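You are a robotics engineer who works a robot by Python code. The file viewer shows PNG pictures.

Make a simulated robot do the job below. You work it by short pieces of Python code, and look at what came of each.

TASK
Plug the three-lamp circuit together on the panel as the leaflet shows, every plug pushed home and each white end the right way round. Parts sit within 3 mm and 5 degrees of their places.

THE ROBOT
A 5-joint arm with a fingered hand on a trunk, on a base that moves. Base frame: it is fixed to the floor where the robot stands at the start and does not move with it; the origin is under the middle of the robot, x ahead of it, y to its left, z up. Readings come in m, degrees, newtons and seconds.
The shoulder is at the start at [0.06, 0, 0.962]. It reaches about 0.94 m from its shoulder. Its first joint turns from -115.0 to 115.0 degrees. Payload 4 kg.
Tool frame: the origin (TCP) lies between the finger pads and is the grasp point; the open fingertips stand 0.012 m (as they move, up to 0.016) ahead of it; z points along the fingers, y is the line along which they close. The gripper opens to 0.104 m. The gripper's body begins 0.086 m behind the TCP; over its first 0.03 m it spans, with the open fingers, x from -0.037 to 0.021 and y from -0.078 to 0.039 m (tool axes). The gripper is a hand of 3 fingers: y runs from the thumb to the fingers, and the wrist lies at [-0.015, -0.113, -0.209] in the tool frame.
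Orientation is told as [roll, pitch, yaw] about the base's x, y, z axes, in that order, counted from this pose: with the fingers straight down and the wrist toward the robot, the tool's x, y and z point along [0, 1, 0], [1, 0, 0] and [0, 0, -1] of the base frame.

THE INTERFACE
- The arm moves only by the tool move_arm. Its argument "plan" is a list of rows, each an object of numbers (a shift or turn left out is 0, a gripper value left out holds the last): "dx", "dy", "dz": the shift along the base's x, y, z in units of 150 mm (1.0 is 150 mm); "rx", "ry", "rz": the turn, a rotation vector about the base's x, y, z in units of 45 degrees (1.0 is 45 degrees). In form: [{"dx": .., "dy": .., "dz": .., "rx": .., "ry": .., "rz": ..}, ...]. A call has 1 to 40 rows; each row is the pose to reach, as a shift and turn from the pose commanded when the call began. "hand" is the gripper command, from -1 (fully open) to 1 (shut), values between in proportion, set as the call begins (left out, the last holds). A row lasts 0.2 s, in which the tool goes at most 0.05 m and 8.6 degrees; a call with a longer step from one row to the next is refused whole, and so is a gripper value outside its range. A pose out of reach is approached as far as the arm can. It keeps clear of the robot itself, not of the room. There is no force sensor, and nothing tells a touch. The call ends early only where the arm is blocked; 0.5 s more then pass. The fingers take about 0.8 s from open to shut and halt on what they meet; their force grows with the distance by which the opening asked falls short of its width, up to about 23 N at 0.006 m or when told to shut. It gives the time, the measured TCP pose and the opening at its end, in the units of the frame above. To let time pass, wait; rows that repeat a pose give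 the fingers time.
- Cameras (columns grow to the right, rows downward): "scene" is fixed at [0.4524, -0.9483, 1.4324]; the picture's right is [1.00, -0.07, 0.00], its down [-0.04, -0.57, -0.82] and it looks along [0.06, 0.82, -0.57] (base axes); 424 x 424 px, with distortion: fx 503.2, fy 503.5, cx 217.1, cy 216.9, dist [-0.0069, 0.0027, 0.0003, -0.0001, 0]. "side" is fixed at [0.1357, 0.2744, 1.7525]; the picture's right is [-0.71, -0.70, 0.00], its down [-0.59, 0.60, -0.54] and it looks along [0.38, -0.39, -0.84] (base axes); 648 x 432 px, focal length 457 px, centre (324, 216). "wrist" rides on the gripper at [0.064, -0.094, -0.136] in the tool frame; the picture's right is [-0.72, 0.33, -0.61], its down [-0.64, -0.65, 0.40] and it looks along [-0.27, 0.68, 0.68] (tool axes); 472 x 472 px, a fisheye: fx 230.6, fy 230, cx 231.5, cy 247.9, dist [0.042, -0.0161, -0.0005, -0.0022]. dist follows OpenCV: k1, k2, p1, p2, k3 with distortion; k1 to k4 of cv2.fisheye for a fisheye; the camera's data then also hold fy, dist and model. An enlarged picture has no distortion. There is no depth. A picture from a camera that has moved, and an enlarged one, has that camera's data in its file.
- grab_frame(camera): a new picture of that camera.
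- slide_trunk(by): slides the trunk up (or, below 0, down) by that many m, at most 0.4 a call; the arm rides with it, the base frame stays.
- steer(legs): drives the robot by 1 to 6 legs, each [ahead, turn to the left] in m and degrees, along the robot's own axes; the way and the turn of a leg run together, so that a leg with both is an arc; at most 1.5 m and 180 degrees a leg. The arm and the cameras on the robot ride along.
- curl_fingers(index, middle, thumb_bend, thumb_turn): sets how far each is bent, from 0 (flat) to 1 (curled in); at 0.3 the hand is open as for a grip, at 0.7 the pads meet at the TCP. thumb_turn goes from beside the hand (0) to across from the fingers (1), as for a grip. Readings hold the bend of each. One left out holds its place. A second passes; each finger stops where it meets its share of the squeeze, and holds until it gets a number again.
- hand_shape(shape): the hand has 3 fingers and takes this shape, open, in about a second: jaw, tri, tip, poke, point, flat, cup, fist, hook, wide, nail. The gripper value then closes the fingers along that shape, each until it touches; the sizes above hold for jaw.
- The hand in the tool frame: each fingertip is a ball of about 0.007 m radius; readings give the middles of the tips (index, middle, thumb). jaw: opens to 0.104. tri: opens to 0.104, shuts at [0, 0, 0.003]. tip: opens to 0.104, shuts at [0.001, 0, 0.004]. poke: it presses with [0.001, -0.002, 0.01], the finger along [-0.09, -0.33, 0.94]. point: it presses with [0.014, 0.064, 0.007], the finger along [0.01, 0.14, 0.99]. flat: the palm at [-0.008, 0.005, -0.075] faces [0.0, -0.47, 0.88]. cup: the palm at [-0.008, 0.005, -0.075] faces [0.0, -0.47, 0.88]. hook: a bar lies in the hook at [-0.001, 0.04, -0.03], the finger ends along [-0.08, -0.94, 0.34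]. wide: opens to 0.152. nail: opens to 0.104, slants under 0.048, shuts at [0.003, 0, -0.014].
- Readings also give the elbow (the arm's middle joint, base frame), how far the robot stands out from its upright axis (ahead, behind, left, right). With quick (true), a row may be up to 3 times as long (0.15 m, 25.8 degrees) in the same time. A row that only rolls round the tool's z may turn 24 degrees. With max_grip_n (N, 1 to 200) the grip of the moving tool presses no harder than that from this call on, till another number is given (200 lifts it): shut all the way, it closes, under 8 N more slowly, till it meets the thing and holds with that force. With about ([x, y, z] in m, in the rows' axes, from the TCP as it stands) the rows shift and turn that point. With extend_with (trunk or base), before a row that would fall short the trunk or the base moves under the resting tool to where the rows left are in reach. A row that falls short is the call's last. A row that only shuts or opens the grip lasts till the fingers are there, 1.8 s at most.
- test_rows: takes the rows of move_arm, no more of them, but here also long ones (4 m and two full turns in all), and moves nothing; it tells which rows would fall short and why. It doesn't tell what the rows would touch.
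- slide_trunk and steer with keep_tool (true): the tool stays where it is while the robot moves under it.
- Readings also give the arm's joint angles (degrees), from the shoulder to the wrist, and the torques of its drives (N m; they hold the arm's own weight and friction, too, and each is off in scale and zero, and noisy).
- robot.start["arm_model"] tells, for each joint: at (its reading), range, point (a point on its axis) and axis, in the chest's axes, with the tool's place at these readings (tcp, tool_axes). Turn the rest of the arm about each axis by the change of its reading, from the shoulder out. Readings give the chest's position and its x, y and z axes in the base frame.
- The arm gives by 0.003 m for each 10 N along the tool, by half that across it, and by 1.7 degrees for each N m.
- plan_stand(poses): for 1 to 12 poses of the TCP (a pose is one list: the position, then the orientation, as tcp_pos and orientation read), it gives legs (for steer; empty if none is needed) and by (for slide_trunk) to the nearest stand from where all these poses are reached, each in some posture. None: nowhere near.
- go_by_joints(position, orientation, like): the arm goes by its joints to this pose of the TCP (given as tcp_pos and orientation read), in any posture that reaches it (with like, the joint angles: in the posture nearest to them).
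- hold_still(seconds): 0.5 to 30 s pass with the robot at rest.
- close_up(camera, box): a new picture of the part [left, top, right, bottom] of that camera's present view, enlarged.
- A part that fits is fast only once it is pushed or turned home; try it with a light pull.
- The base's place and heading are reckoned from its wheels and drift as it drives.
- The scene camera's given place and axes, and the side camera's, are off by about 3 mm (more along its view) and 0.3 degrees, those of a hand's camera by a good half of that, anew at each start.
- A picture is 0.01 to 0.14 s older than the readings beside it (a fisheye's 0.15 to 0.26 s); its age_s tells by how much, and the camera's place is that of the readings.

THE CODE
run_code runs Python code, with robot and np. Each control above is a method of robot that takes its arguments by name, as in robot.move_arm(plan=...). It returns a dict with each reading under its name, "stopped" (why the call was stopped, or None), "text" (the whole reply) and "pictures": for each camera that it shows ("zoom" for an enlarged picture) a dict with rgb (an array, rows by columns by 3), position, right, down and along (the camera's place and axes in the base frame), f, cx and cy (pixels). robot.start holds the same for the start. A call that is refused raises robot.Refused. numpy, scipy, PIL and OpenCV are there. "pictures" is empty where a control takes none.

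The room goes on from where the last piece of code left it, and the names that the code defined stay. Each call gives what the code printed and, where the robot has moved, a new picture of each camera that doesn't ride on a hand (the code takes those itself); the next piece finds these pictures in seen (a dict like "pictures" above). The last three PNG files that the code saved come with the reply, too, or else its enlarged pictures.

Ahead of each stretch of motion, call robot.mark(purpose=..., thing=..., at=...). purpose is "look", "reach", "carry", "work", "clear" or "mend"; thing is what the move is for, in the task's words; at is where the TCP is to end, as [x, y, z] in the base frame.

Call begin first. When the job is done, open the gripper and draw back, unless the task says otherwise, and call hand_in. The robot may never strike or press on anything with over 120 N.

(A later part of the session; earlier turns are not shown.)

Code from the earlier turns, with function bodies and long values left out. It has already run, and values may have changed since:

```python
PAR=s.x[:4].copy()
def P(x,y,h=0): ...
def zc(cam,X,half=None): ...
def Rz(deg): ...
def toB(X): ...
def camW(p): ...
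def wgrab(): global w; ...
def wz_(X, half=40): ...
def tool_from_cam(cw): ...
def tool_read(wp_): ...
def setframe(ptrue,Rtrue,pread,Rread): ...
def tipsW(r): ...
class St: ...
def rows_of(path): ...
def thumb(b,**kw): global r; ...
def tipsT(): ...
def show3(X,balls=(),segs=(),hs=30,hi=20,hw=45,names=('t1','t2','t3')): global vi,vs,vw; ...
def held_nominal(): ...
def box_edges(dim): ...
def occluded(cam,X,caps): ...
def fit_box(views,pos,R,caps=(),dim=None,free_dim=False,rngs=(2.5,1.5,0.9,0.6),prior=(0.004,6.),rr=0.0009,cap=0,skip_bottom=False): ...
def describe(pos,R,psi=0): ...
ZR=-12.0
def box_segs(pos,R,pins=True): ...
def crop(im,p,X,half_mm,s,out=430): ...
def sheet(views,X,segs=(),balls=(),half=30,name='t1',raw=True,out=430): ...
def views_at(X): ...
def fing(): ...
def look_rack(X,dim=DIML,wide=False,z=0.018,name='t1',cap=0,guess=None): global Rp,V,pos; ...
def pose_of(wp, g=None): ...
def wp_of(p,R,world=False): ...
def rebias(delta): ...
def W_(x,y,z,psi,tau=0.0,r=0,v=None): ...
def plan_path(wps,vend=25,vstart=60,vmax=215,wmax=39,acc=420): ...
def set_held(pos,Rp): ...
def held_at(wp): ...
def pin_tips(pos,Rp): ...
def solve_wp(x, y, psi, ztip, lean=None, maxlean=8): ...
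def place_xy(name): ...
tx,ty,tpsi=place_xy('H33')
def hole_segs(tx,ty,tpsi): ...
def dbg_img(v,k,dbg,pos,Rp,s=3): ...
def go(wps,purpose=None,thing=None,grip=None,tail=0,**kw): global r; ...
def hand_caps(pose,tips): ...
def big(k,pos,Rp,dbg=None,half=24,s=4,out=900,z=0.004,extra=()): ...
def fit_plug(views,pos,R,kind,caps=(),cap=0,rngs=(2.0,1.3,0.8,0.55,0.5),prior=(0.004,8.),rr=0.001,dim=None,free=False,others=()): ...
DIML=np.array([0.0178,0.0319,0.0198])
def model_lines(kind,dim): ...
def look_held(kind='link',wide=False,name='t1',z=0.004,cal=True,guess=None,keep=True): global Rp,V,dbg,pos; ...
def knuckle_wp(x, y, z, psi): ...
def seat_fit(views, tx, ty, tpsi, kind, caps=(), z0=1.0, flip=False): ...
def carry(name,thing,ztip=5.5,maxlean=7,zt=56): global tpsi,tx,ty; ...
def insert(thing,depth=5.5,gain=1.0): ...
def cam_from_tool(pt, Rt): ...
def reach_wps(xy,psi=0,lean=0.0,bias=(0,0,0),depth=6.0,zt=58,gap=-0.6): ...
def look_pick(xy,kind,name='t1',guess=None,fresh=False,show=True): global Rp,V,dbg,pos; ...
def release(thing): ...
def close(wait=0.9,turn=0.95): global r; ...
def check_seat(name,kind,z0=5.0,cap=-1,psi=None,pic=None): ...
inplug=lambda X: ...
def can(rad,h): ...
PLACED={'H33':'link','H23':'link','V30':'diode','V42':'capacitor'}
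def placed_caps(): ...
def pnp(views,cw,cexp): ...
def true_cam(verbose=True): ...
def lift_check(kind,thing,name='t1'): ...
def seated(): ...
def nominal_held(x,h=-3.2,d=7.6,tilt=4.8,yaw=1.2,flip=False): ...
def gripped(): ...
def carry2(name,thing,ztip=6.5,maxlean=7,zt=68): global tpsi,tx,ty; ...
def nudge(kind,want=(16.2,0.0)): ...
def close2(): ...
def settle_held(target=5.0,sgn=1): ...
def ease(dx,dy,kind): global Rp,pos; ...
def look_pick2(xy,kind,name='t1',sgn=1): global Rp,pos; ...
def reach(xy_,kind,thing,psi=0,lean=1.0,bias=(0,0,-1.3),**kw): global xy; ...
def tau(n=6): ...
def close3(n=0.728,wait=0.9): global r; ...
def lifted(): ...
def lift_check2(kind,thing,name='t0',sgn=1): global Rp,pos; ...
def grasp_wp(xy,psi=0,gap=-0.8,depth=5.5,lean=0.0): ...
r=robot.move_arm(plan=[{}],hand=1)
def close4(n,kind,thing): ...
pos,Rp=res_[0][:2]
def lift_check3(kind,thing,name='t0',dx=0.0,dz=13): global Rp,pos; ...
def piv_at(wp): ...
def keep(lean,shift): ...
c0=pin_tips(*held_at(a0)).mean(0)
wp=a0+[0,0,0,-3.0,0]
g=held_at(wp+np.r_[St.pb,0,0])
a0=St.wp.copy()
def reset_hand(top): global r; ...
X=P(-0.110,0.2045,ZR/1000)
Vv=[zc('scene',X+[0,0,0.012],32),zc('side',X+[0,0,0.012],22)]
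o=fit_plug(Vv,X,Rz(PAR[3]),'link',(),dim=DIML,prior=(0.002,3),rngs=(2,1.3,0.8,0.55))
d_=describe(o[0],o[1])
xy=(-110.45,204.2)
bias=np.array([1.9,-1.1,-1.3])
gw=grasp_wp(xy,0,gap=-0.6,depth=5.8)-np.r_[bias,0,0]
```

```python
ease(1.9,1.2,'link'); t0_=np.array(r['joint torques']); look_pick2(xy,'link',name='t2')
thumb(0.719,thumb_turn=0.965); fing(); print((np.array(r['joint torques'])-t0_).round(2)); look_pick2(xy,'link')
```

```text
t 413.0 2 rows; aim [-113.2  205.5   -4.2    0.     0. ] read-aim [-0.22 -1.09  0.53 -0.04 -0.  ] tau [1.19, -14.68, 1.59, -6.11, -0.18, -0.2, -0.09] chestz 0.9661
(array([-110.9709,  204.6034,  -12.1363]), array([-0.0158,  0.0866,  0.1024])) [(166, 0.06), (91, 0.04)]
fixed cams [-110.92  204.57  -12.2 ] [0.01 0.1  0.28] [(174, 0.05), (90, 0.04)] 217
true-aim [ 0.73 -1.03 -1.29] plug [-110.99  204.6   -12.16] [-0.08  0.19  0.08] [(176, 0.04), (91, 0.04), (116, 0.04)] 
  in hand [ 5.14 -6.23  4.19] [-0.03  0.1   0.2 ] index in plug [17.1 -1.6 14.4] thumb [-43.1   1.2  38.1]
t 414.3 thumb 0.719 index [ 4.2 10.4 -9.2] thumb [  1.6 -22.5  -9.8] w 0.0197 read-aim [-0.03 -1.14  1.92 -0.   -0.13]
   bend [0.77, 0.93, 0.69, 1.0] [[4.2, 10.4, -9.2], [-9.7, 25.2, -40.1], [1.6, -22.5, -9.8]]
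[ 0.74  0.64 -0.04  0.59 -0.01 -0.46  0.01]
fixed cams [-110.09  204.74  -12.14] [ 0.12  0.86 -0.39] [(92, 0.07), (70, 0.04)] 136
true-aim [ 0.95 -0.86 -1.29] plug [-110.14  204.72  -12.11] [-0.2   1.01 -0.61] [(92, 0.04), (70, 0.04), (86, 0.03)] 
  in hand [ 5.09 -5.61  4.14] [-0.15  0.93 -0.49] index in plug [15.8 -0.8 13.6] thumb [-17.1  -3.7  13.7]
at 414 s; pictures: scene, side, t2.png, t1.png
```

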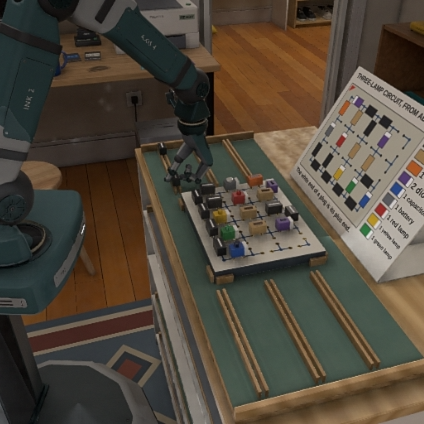

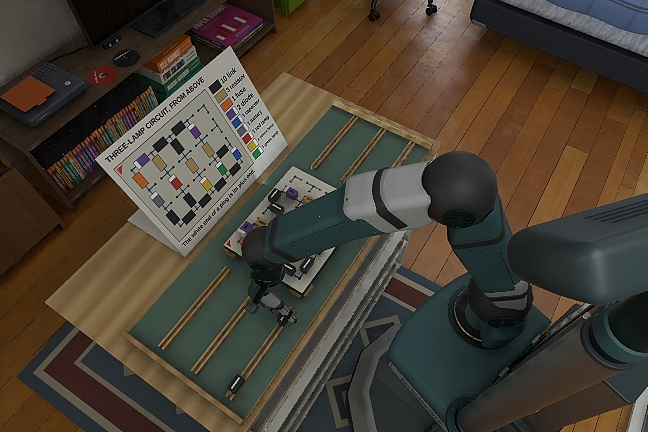

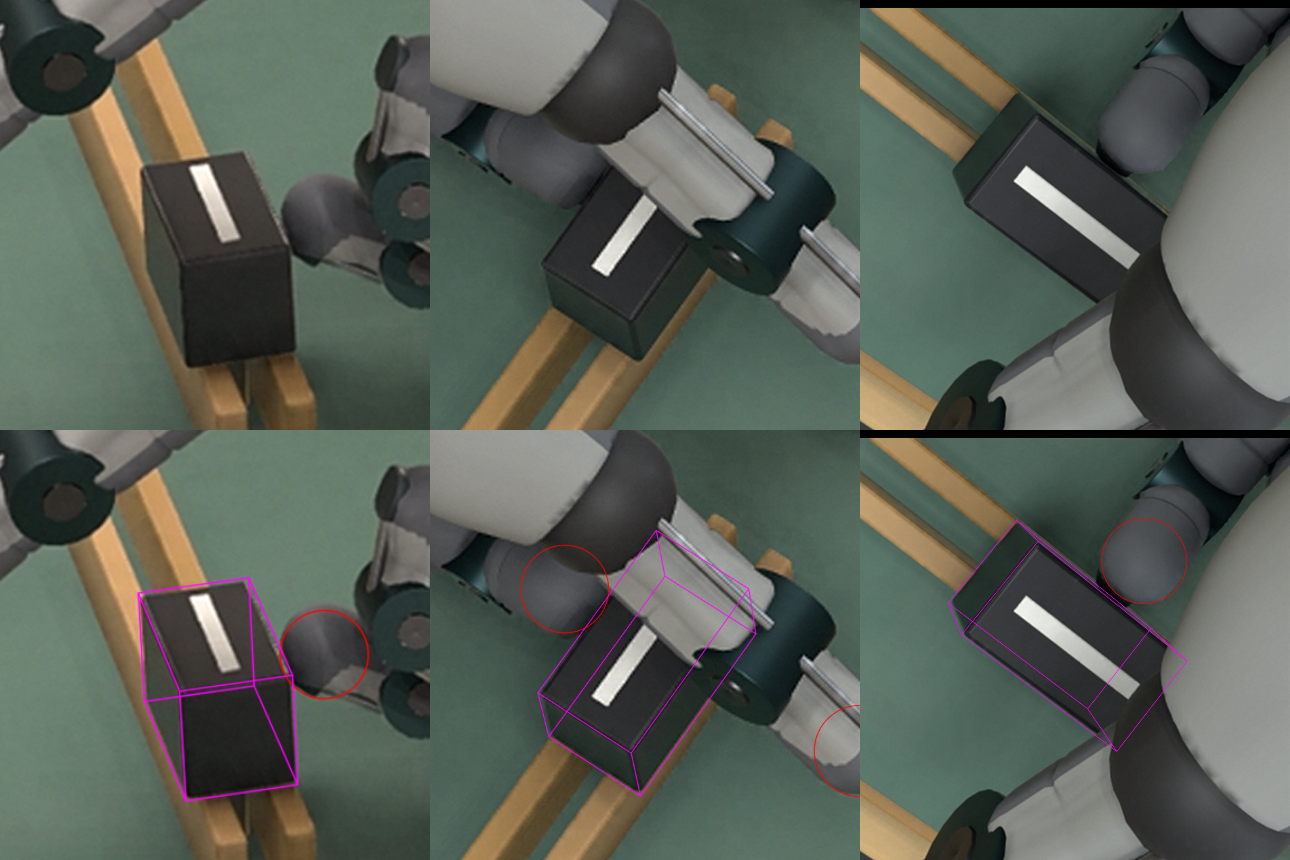

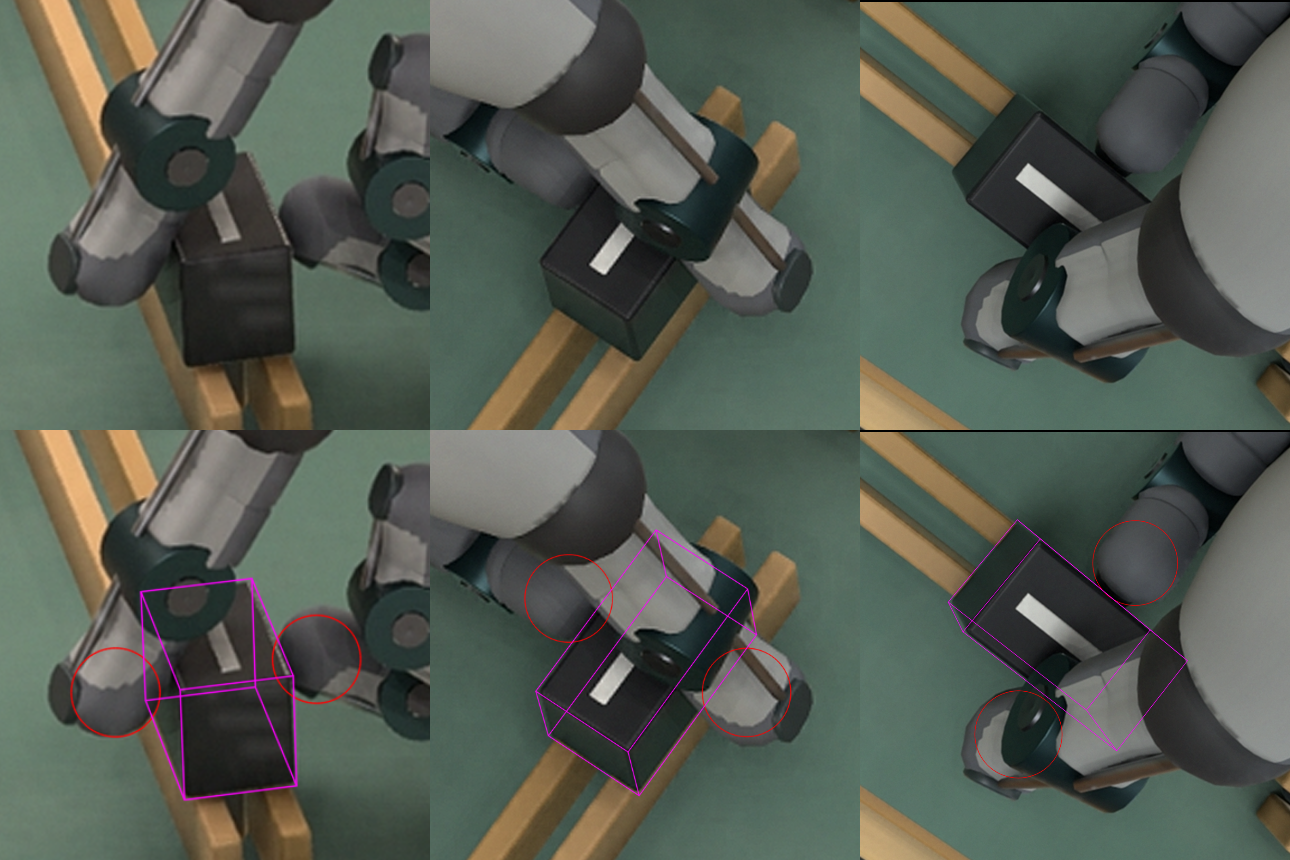

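```python
lift_check3('link','link plug',dx=0.5,dz=12)
```

```text
t 415.8 5 rows; aim [-112.7  205.5    7.8    0.     0. ] read-aim [ 1.06 -1.38  1.02 -0.   -0.13] tau [1.36, -14.56, 1.39, -5.96, -0.19, 0.04, -0.14] chestz 0.9661
   bend [0.76, 0.93, 0.68, 1.0] [[3.1, 11.7, -7.6], [-9.7, 25.2, -40.1], [3.1, -20.5, -9.7]]
fixed cams [-109.44  205.41   -3.68] [-0.43  8.15  0.22] [(100, 0.05), (69, 0.03)] 155
true-aim [ 1.74 -0.67 -1.28] plug [-109.42  205.44   -3.58] [-0.36  7.67  0.11] [(99, 0.04), (68, 0.04), (82, 0.03)] 
  in hand [ 5.62 -6.17  7.62] [-0.32  7.58  0.24] index in plug [15.7 -2.7 17.4] thumb [-16.5  -2.5  15.3]
at 416 s; pictures: scene, side, t0.png
```

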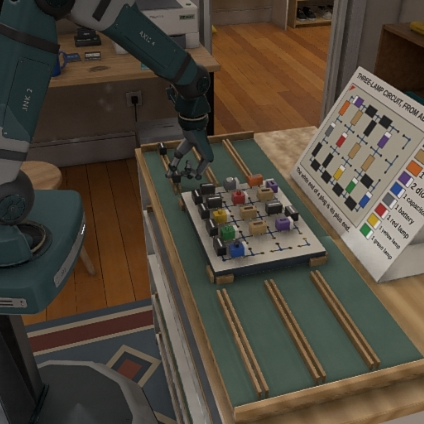

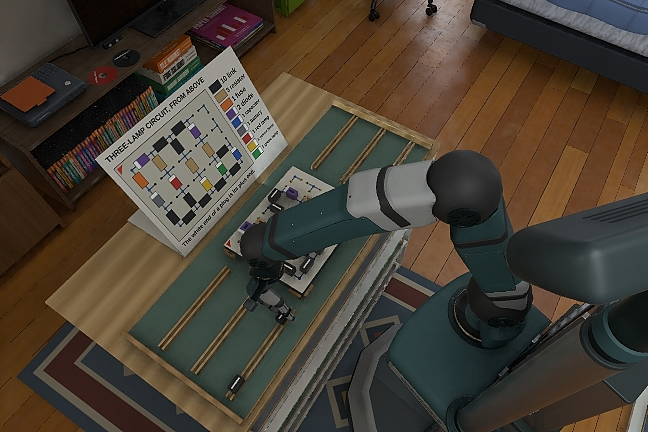

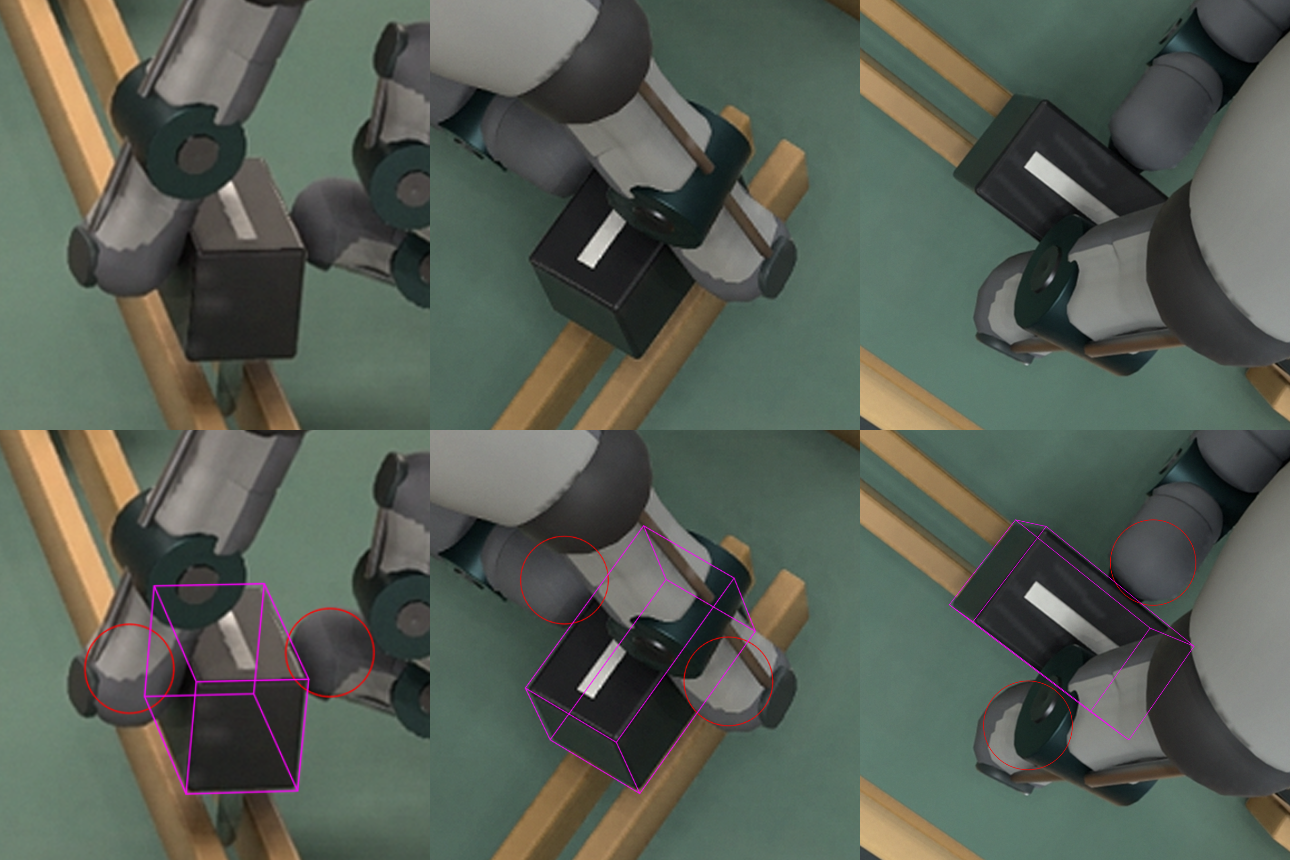

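```python
settle_held(9.5); BIAS=np.array([1.0,-1.7,-1.4,-0.3,0.0])
carry('H10','link plug',zt=72,ztip=7.5,maxlean=12); look_held('link',wide=True)
```

```text
t 418.9 15 rows; aim [81.9 29.5 32.   0.1 -9.5] read-aim [ 0.5  -1.13  0.42  0.03 -0.13] tau [1.37, -19.88, 1.61, -6.29, -0.2, -0.51, -0.07] chestz 0.9661
   bend [0.74, 0.93, 0.69, 0.99] [[3.1, 13.8, -3.9], [-9.7, 25.2, -40.1], [3.8, -16.9, -6.5]]
rings 16 of 23 e 0.15 true-aim [ 1.61 -1.33 -1.39 -0.22  0.07]
plug [86.6  29.09 18.24] [-1.47 11.   -6.2 ] [(78, 0.07), (74, 0.17), (80, 0.11)] score 169 
  in hand [ 5.81 -6.65 10.25] [-2.32 20.37 -5.96] tips-holes [[-0.4, 0.33, 5.14], [-2.39, 0.45, 5.82]]
at 419 s; pictures: scene, side, t1.png
```

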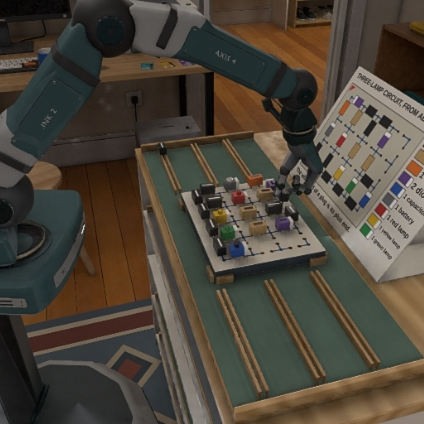

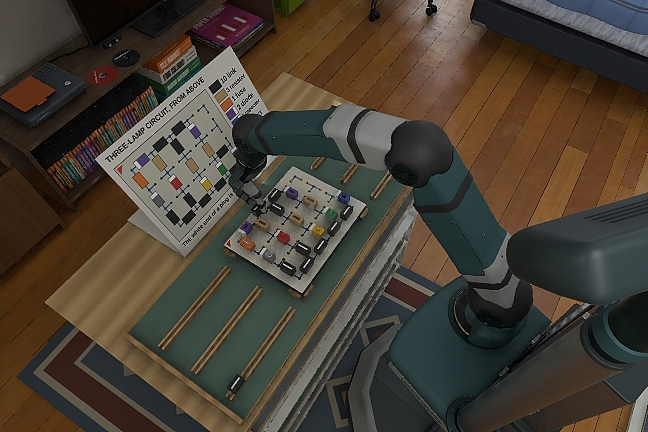

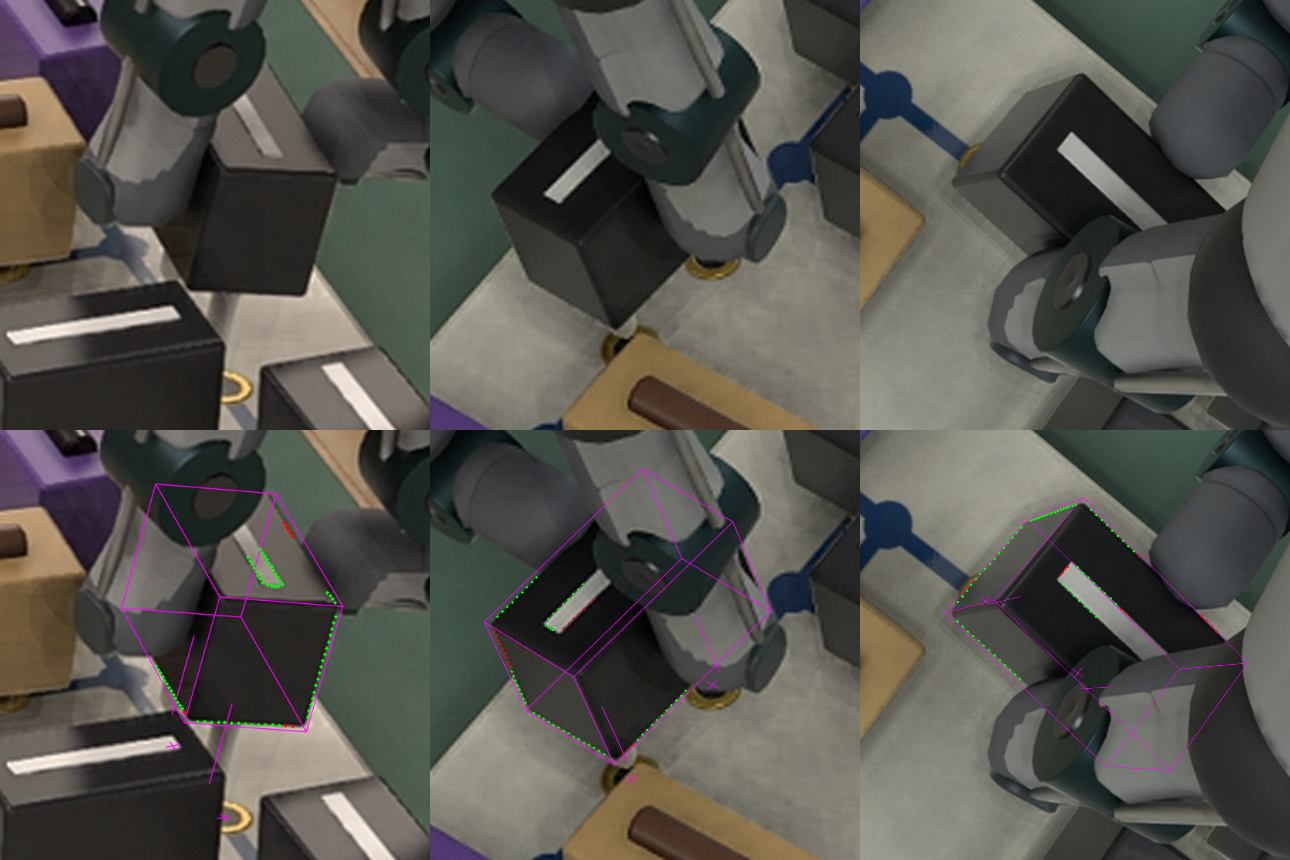

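```python
look_held('link',wide=True); print(((tipsT()-pos)@Rp*1000).round(1))
```

```text
rings 16 of 23 e 0.15 true-aim [ 1.62 -1.33 -1.4  -0.22  0.08]
plug [86.64 29.04 18.19] [-1.69 10.95 -6.23] [(78, 0.09), (74, 0.13), (80, 0.11)] score 171 
  in hand [ 5.76 -6.62 10.3 ] [-2.54 20.31 -5.98] tips-holes [[-0.34, 0.23, 5.05], [-2.34, 0.35, 5.81]]
[[ 14.5  -1.6  20.3]
 [ 14.  -15.5  57.9]
 [-15.1  -4.   12.1]]
at 419 s; pictures: t1.png
```

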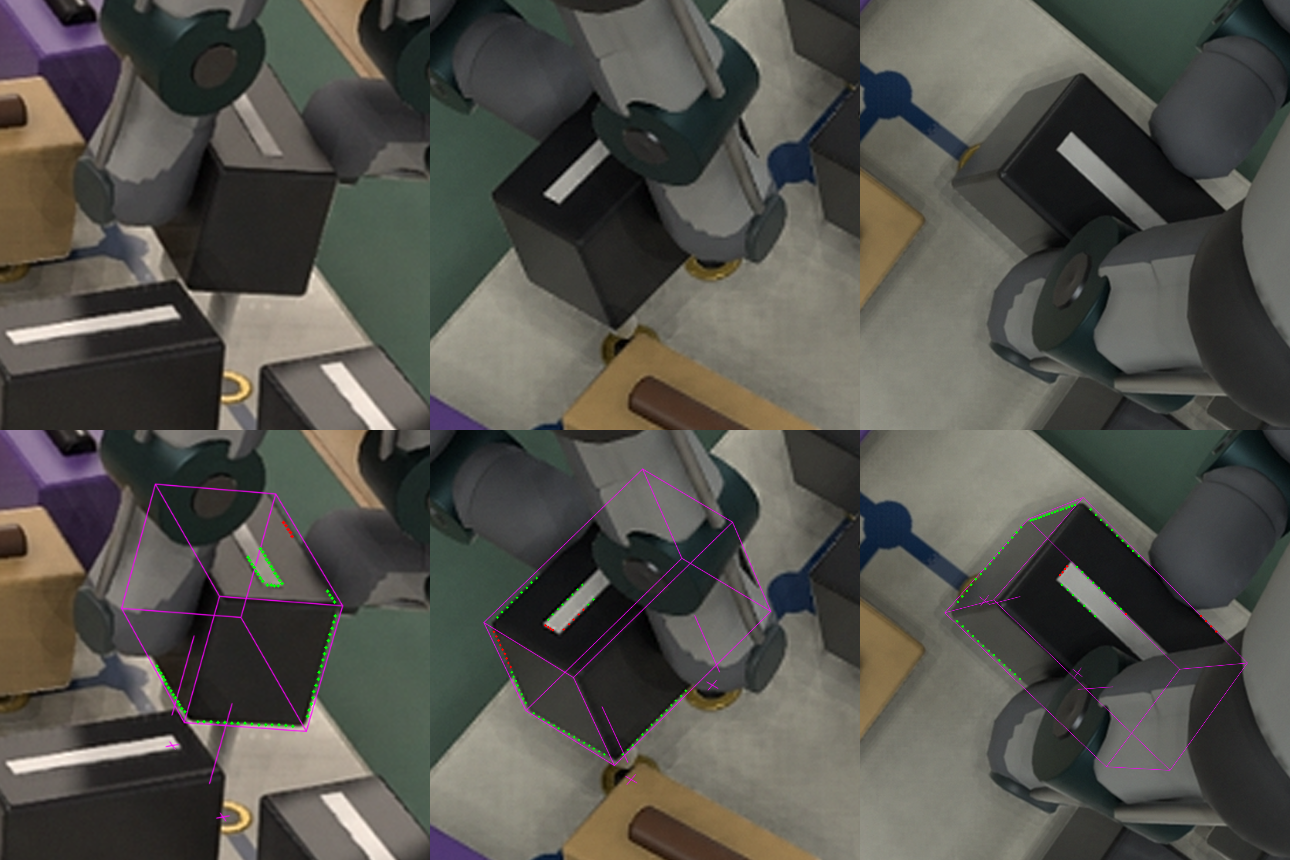

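```python
BIAS=St.wt-St.wp; BIAS[3]=(BIAS[3]+180)%360-180; wp=solve_wp(tx,ty,tpsi,3.2,lean=-18.5)-BIAS; print(BIAS.round(2),wp.round(1),describe(*held_at(wp+BIAS),0))
go([W_(*wp,v=70)],purpose='work',thing='link plug: into its sockets',vstart=25,vend=15,tail=2); fing(); look_held('link',wide=True)
```

```text
[ 1.62 -1.33 -1.4  -0.22  0.08] [ 79.3  29.5  29.4   6.7 -18.6] (array([85.8726, 29.1784, 16.177 ]), array([-2.9885,  1.642 , -0.0518]))
t 420.4 7 rows; aim [ 79.3  29.5  29.4   6.7 -18.6] read-aim [ 1.36 -0.73 -0.15  0.08 -0.07] tau [0.99, -18.54, 1.62, -6.6, -0.21, -0.53, -0.03] chestz 0.9661
   bend [0.74, 0.93, 0.69, 0.99] [[3.1, 13.8, -3.9], [-9.7, 25.2, -40.1], [3.8, -16.9, -6.5]]
rings 19 of 23 e 0.16 true-aim [ 1.26 -1.44 -1.09 -0.14 -0.11]
plug [85.91 29.27 16.29] [-1.9  1.6  1.7] [(66, 0.08), (82, 0.05), (80, 0.05)] score 207 
  in hand [ 5.92 -6.33 10.62] [-1.15 20.38 -4.5 ] tips-holes [[-0.23, 0.33, 2.99], [0.34, 0.35, 3.61]]
at 420 s; pictures: scene, side, t1.png
```

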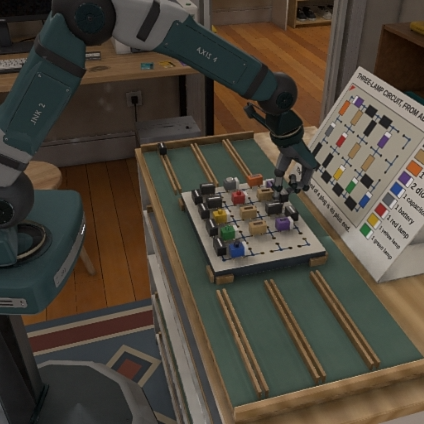

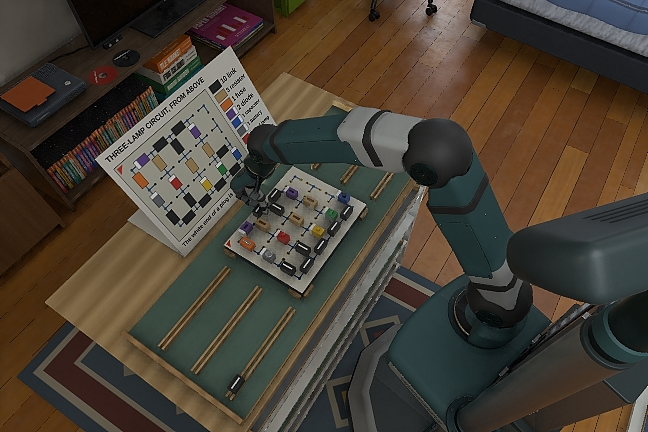

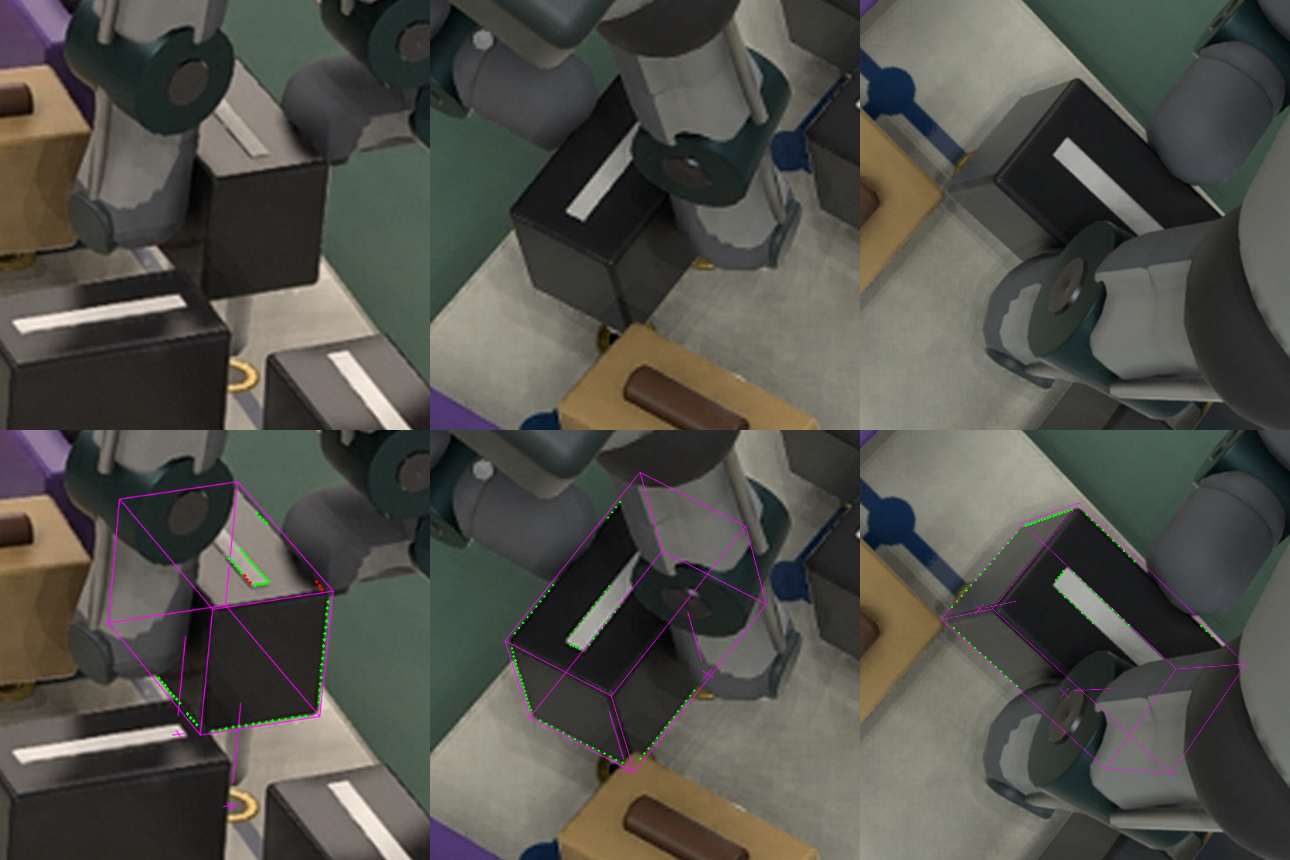

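```python
insert2('link plug',depth=9.0); look_held('link',wide=True,name='t2')
if seated():
    PLACED['H10']='link'; release('link plug'); fing()
```

```text
t 422.5 10 rows; aim [ 78.8  28.6  16.3   5.  -18.6] read-aim [ 1.01 -1.59  3.98 -0.04 -0.15] tau [1.17, -16.61, 1.52, -5.19, -0.21, -0.26, -0.07] chestz 0.9661
   bend [0.74, 0.93, 0.69, 0.99] [[3.1, 13.8, -3.9], [-9.7, 25.2, -40.1], [3.8, -16.9, -6.5]]
rings 19 of 23 e 0.44 true-aim [ 1.39 -1.37  1.93 -0.25 -0.11]
plug [85.57 28.49  6.79] [-1.42  0.88 -0.15] [(61, 0.09), (69, 0.04), (78, 0.06)] score 169 
  in hand [ 6.05 -6.16 10.06] [-1.24 19.63 -4.59] tips-holes [[-0.11, -0.33, -6.44], [-0.15, -0.33, -5.97]]
pins in: True
t 423.8 thumb 0.3 index [ 2.3 14.8 -4. ] thumb [  6.2 -50.4 -36.3] w 0.0564 read-aim [-0.25 -1.24  1.3   0.06 -0.05]
   bend [0.74, 0.93, 0.33, 0.94] [[2.3, 14.8, -4.0], [-9.7, 25.2, -40.1], [6.2, -50.4, -36.3]]
at 424 s; pictures: scene, side, t2.png
```

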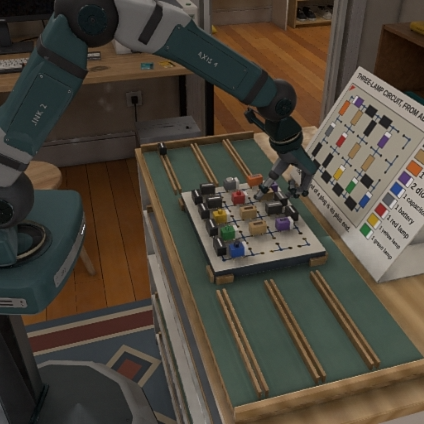

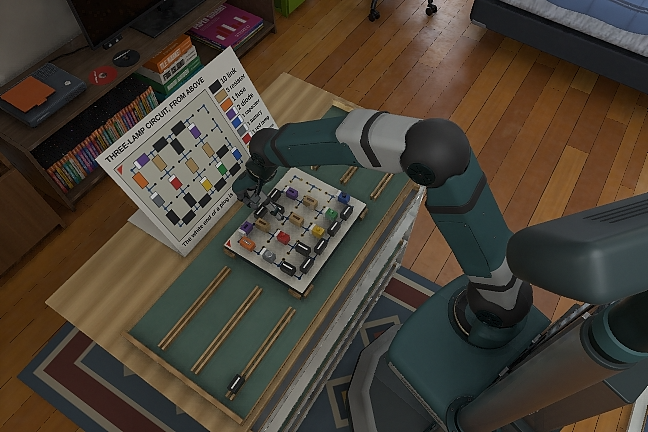

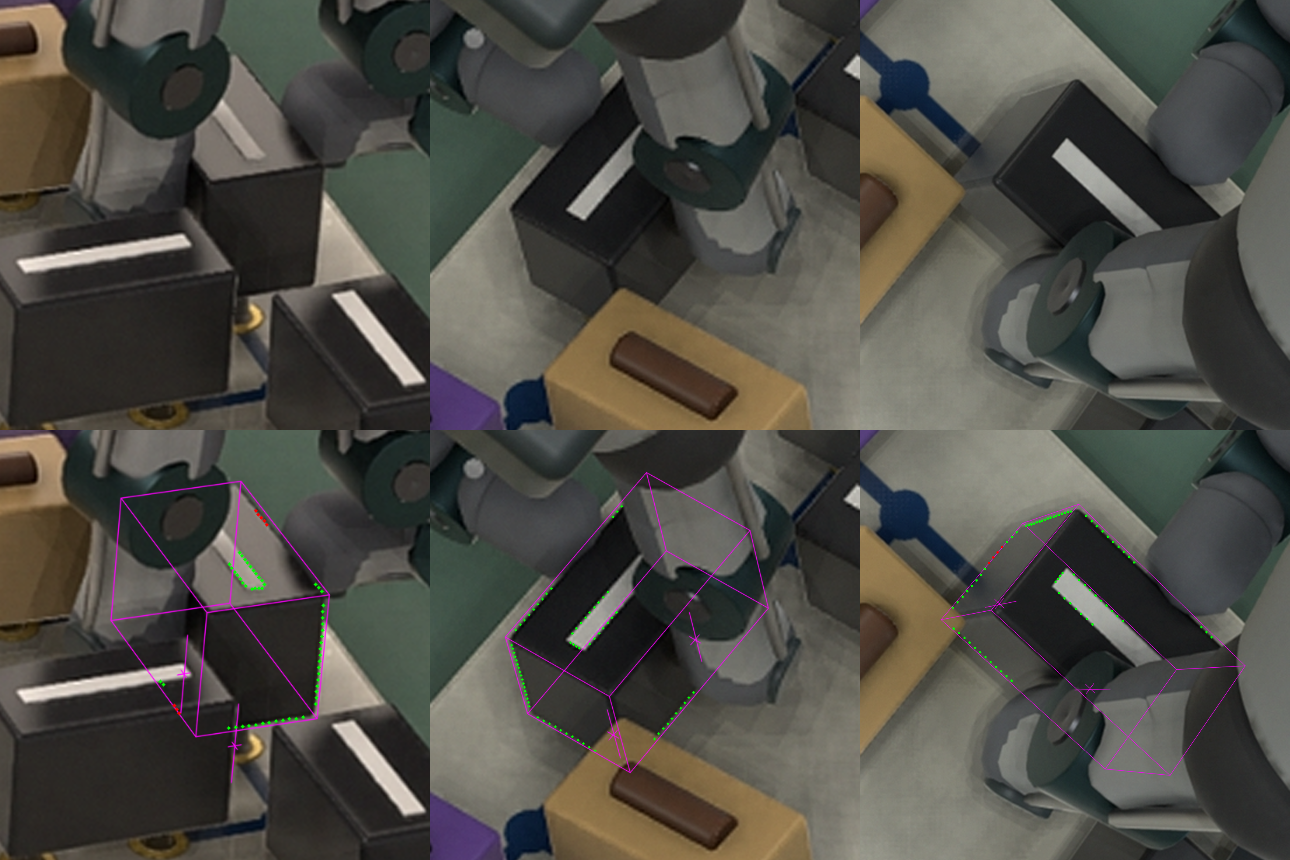

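```python
a0=St.wp.copy()
go([W_(*(a0+[4,0,3,0,0]),r=2),W_(a0[0]+8,a0[1],60,a0[3],a0[4],r=20),W_(55,75,92,0,-4)],purpose='clear',thing='link plug',vstart=30,vend=40)
r=robot.hand_shape(shape='nail')
xy=(-110,367); path=plan_path([W_(-98,355,85,0,0,r=25),W_(-111,367,55,0,0)],vstart=40,vend=20); p,R=pose_of(path[-1])
robot.mark(purpose='reach',thing='link plug',at=[float(round(v,4)) for v in pose_of(np.array([-115.,367,-4,0,0]))[0]])
r=robot.move_arm(plan=rows_of(path),hand=0.8,max_grip_n=200); St.p,St.R,St.wp=p,R,path[-1].copy(); print(r['clock'],r['stopped'],r['grip_width'])
r=robot.move_arm(plan=[{}],hand=1,max_grip_n=8); print(r['clock'],r['grip_width']); fing()
thumb(0.3,thumb_turn=0.965); fing()
bias=np.array([2.5,-0.6,-1.3]); gw=grasp_wp(xy,0,gap=-0.1,depth=5.8)-np.r_[bias,0,0]; gw[1]-=0.3; St.pb=bias.copy(); print(gw)
go([W_(gw[0]+4,gw[1],28,0,0,r=10,v=50),W_(gw[0]+4,gw[1],gw[2],0,0,r=3,v=60),W_(*gw,v=15)],grip=15,vstart=20,vend=10,tail=2); fing()
look_pick2(xy,'link')
```

```text
t 425.6 7 rows; aim [55. 75. 92.  0. -4.] read-aim [-1.74 -0.5   2.33  0.02 -0.23] tau [1.59, -18.82, 1.87, -6.79, -0.22, -0.33, -0.03] chestz 0.9661
429.2 None 0.0098
430.1 0.0
   bend [0.76, 0.93, 0.52, 1.0] [[4.2, 12.3, -7.5], [-9.7, 25.2, -40.1], [3.2, 2.8, -16.0]]
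t 431.4 thumb 0.3 index [  5.1   9.8 -13.8] thumb [  6.4 -16.  -15. ] w 0.0108 read-aim [ 0.49 -0.86  0.55 -0.14 -0.  ]
   bend [0.78, 0.95, 0.53, 1.0] [[5.1, 9.8, -13.8], [-9.0, 27.3, -41.8], [6.4, -16.0, -15.0]]
[-113.5714  367.3      -7.7978    0.        0.    ]
t 433.5 10 rows; aim [-113.6  367.3   -7.8    0.     0. ] read-aim [ 1.17 -0.96  2.05 -0.14 -0.  ] tau [1.27, -19.51, 1.46, -6.16, -0.25, -0.33, -0.07] chestz 0.9661
   bend [0.78, 0.95, 0.3, 0.94] [[5.1, 9.8, -13.8], [-9.0, 27.3, -41.8], [6.2, -49.5, -34.3]]
fixed cams [-110.28  367.14  -12.15] [ 0.1  -0.43 -0.01] [(168, 0.09), (90, 0.04)] 184
true-aim [ 2.47 -0.25 -1.3 ] plug [-110.3   367.17  -12.17] [ 0.09 -0.37  0.08] [(168, 0.07), (92, 0.04), (107, 0.02)] 
  in hand [ 5.13 -6.89  0.56] [ 0.16 -0.44  0.2 ] index in plug [16.8 -0.1 14.2] thumb [-42.4   1.3  35.2]
at 434 s; pictures: scene, side, t1.png
```

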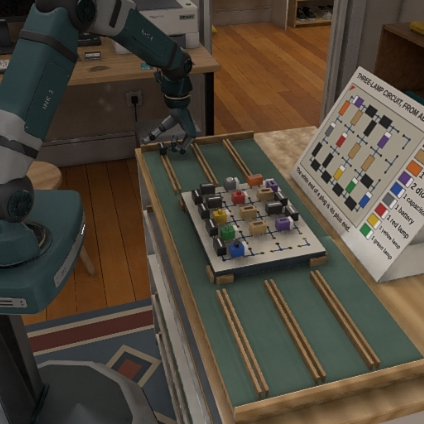

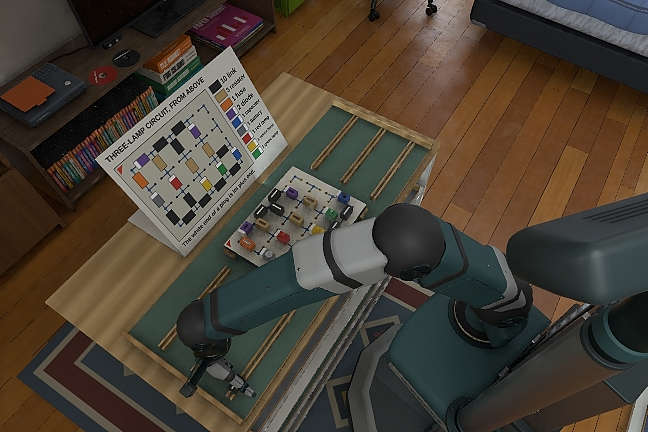

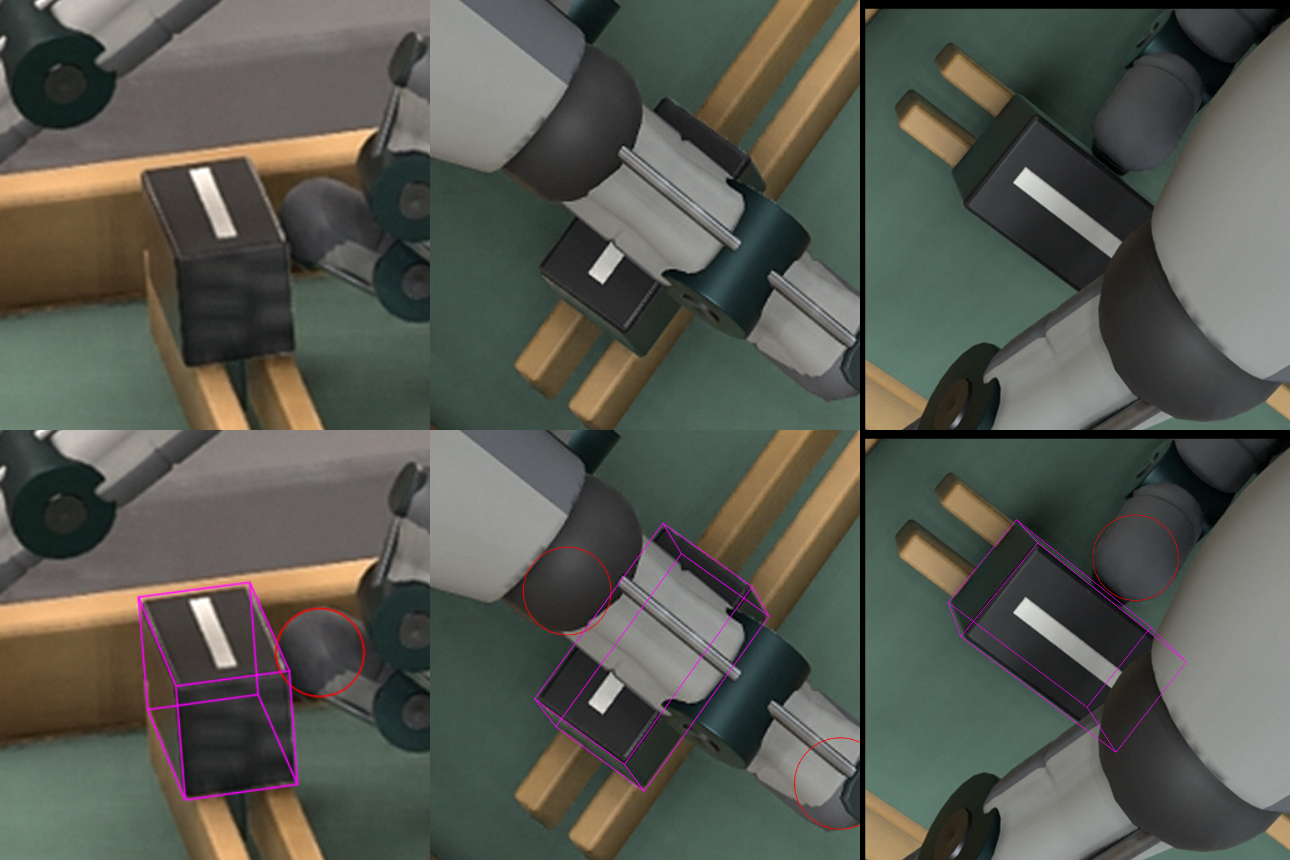

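```python
t0_=np.array(r['joint torques']); thumb(0.710,thumb_turn=0.965); fing(); print((np.array(r['joint torques'])-t0_).round(2),r['joint torques']); look_pick2(xy,'link')
```

```text
t 434.9 thumb 0.71 index [  5.3   9.7 -12.6] thumb [  1.1 -27.2 -12.1] w 0.0223 read-aim [-0.48 -1.01  1.65 -0.14 -0.  ]
   bend [0.78, 0.95, 0.33, 1.0] [[5.3, 9.7, -12.6], [-9.0, 27.3, -41.8], [1.1, -27.2, -12.1]]
[ 0.99  1.88  0.26  0.27  0.08 -0.32  0.02] [2.26, -17.63, 1.72, -5.89, -0.17, -0.65, -0.05]
fixed cams [-110.14  367.16  -12.28] [0.13 0.21 0.05] [(114, 0.12), (60, 0.04)] 125
true-aim [ 2.19 -0.43 -1.29] plug [-110.13  367.18  -12.34] [ 0.08  0.16 -0.09] [(115, 0.14), (63, 0.03), (92, 0.04)] 
  in hand [ 5.31 -6.45  0.74] [0.15 0.09 0.03] index in plug [16.2  0.  13.3] thumb [-20.8  -4.2  12.8]
at 435 s; pictures: scene, side, t1.png
```

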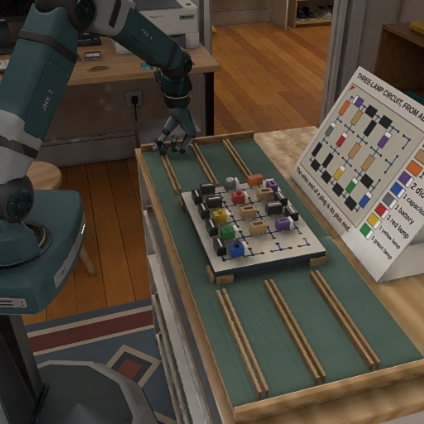

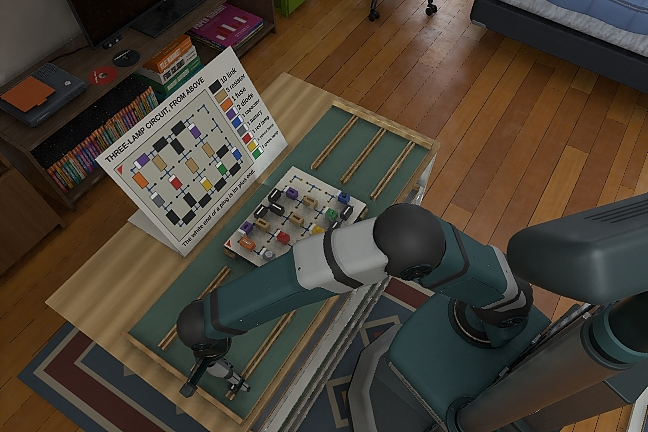

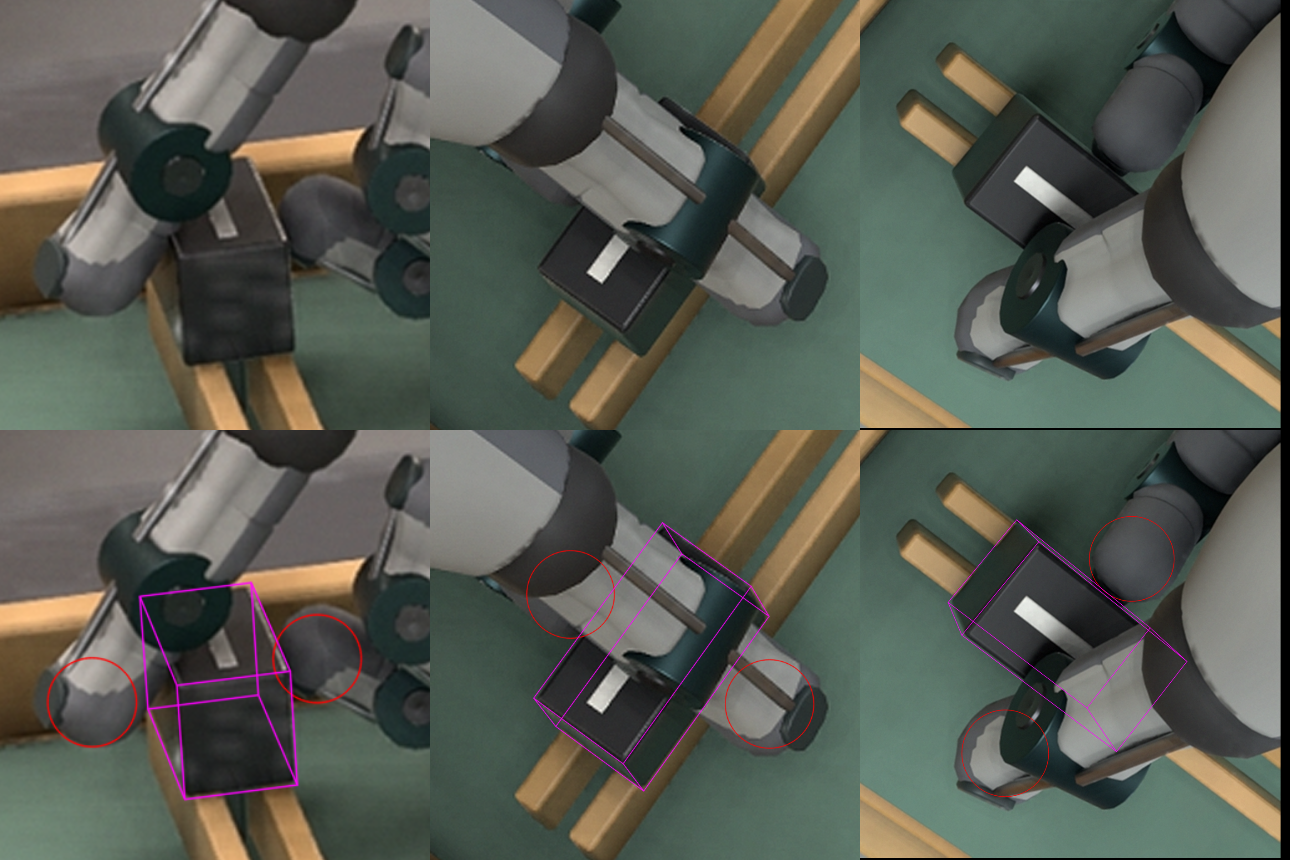

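```python
lift_check3('link','link plug',dx=0.3,dz=12)
```

```text
t 436.1 5 rows; aim [-113.3  367.3    4.2    0.     0. ] read-aim [ 1.46 -0.57  0.25 -0.14 -0.  ] tau [1.52, -19.06, 1.67, -6.56, -0.21, -0.23, -0.13] chestz 0.9661
   bend [0.77, 0.95, 0.33, 1.0] [[4.9, 11.8, -11.7], [-9.0, 27.3, -41.8], [1.0, -25.6, -11.3]]
fixed cams [-109.59  366.93   -4.76] [-1.23  3.92  2.29] [(118, 0.07), (69, 0.05)] 143
true-aim [ 2.77 -0.37 -1.31] plug [-109.56  367.1    -4.65] [-0.81  3.78  2.43] [(116, 0.07), (61, 0.04), (115, 0.04)] 
  in hand [ 5.18 -6.75  5.05] [-0.75  3.7   2.55] index in plug [17.4 -1.3 17.9] thumb [-20.   -3.5  15. ]
at 436 s; pictures: scene, side, t0.png
```

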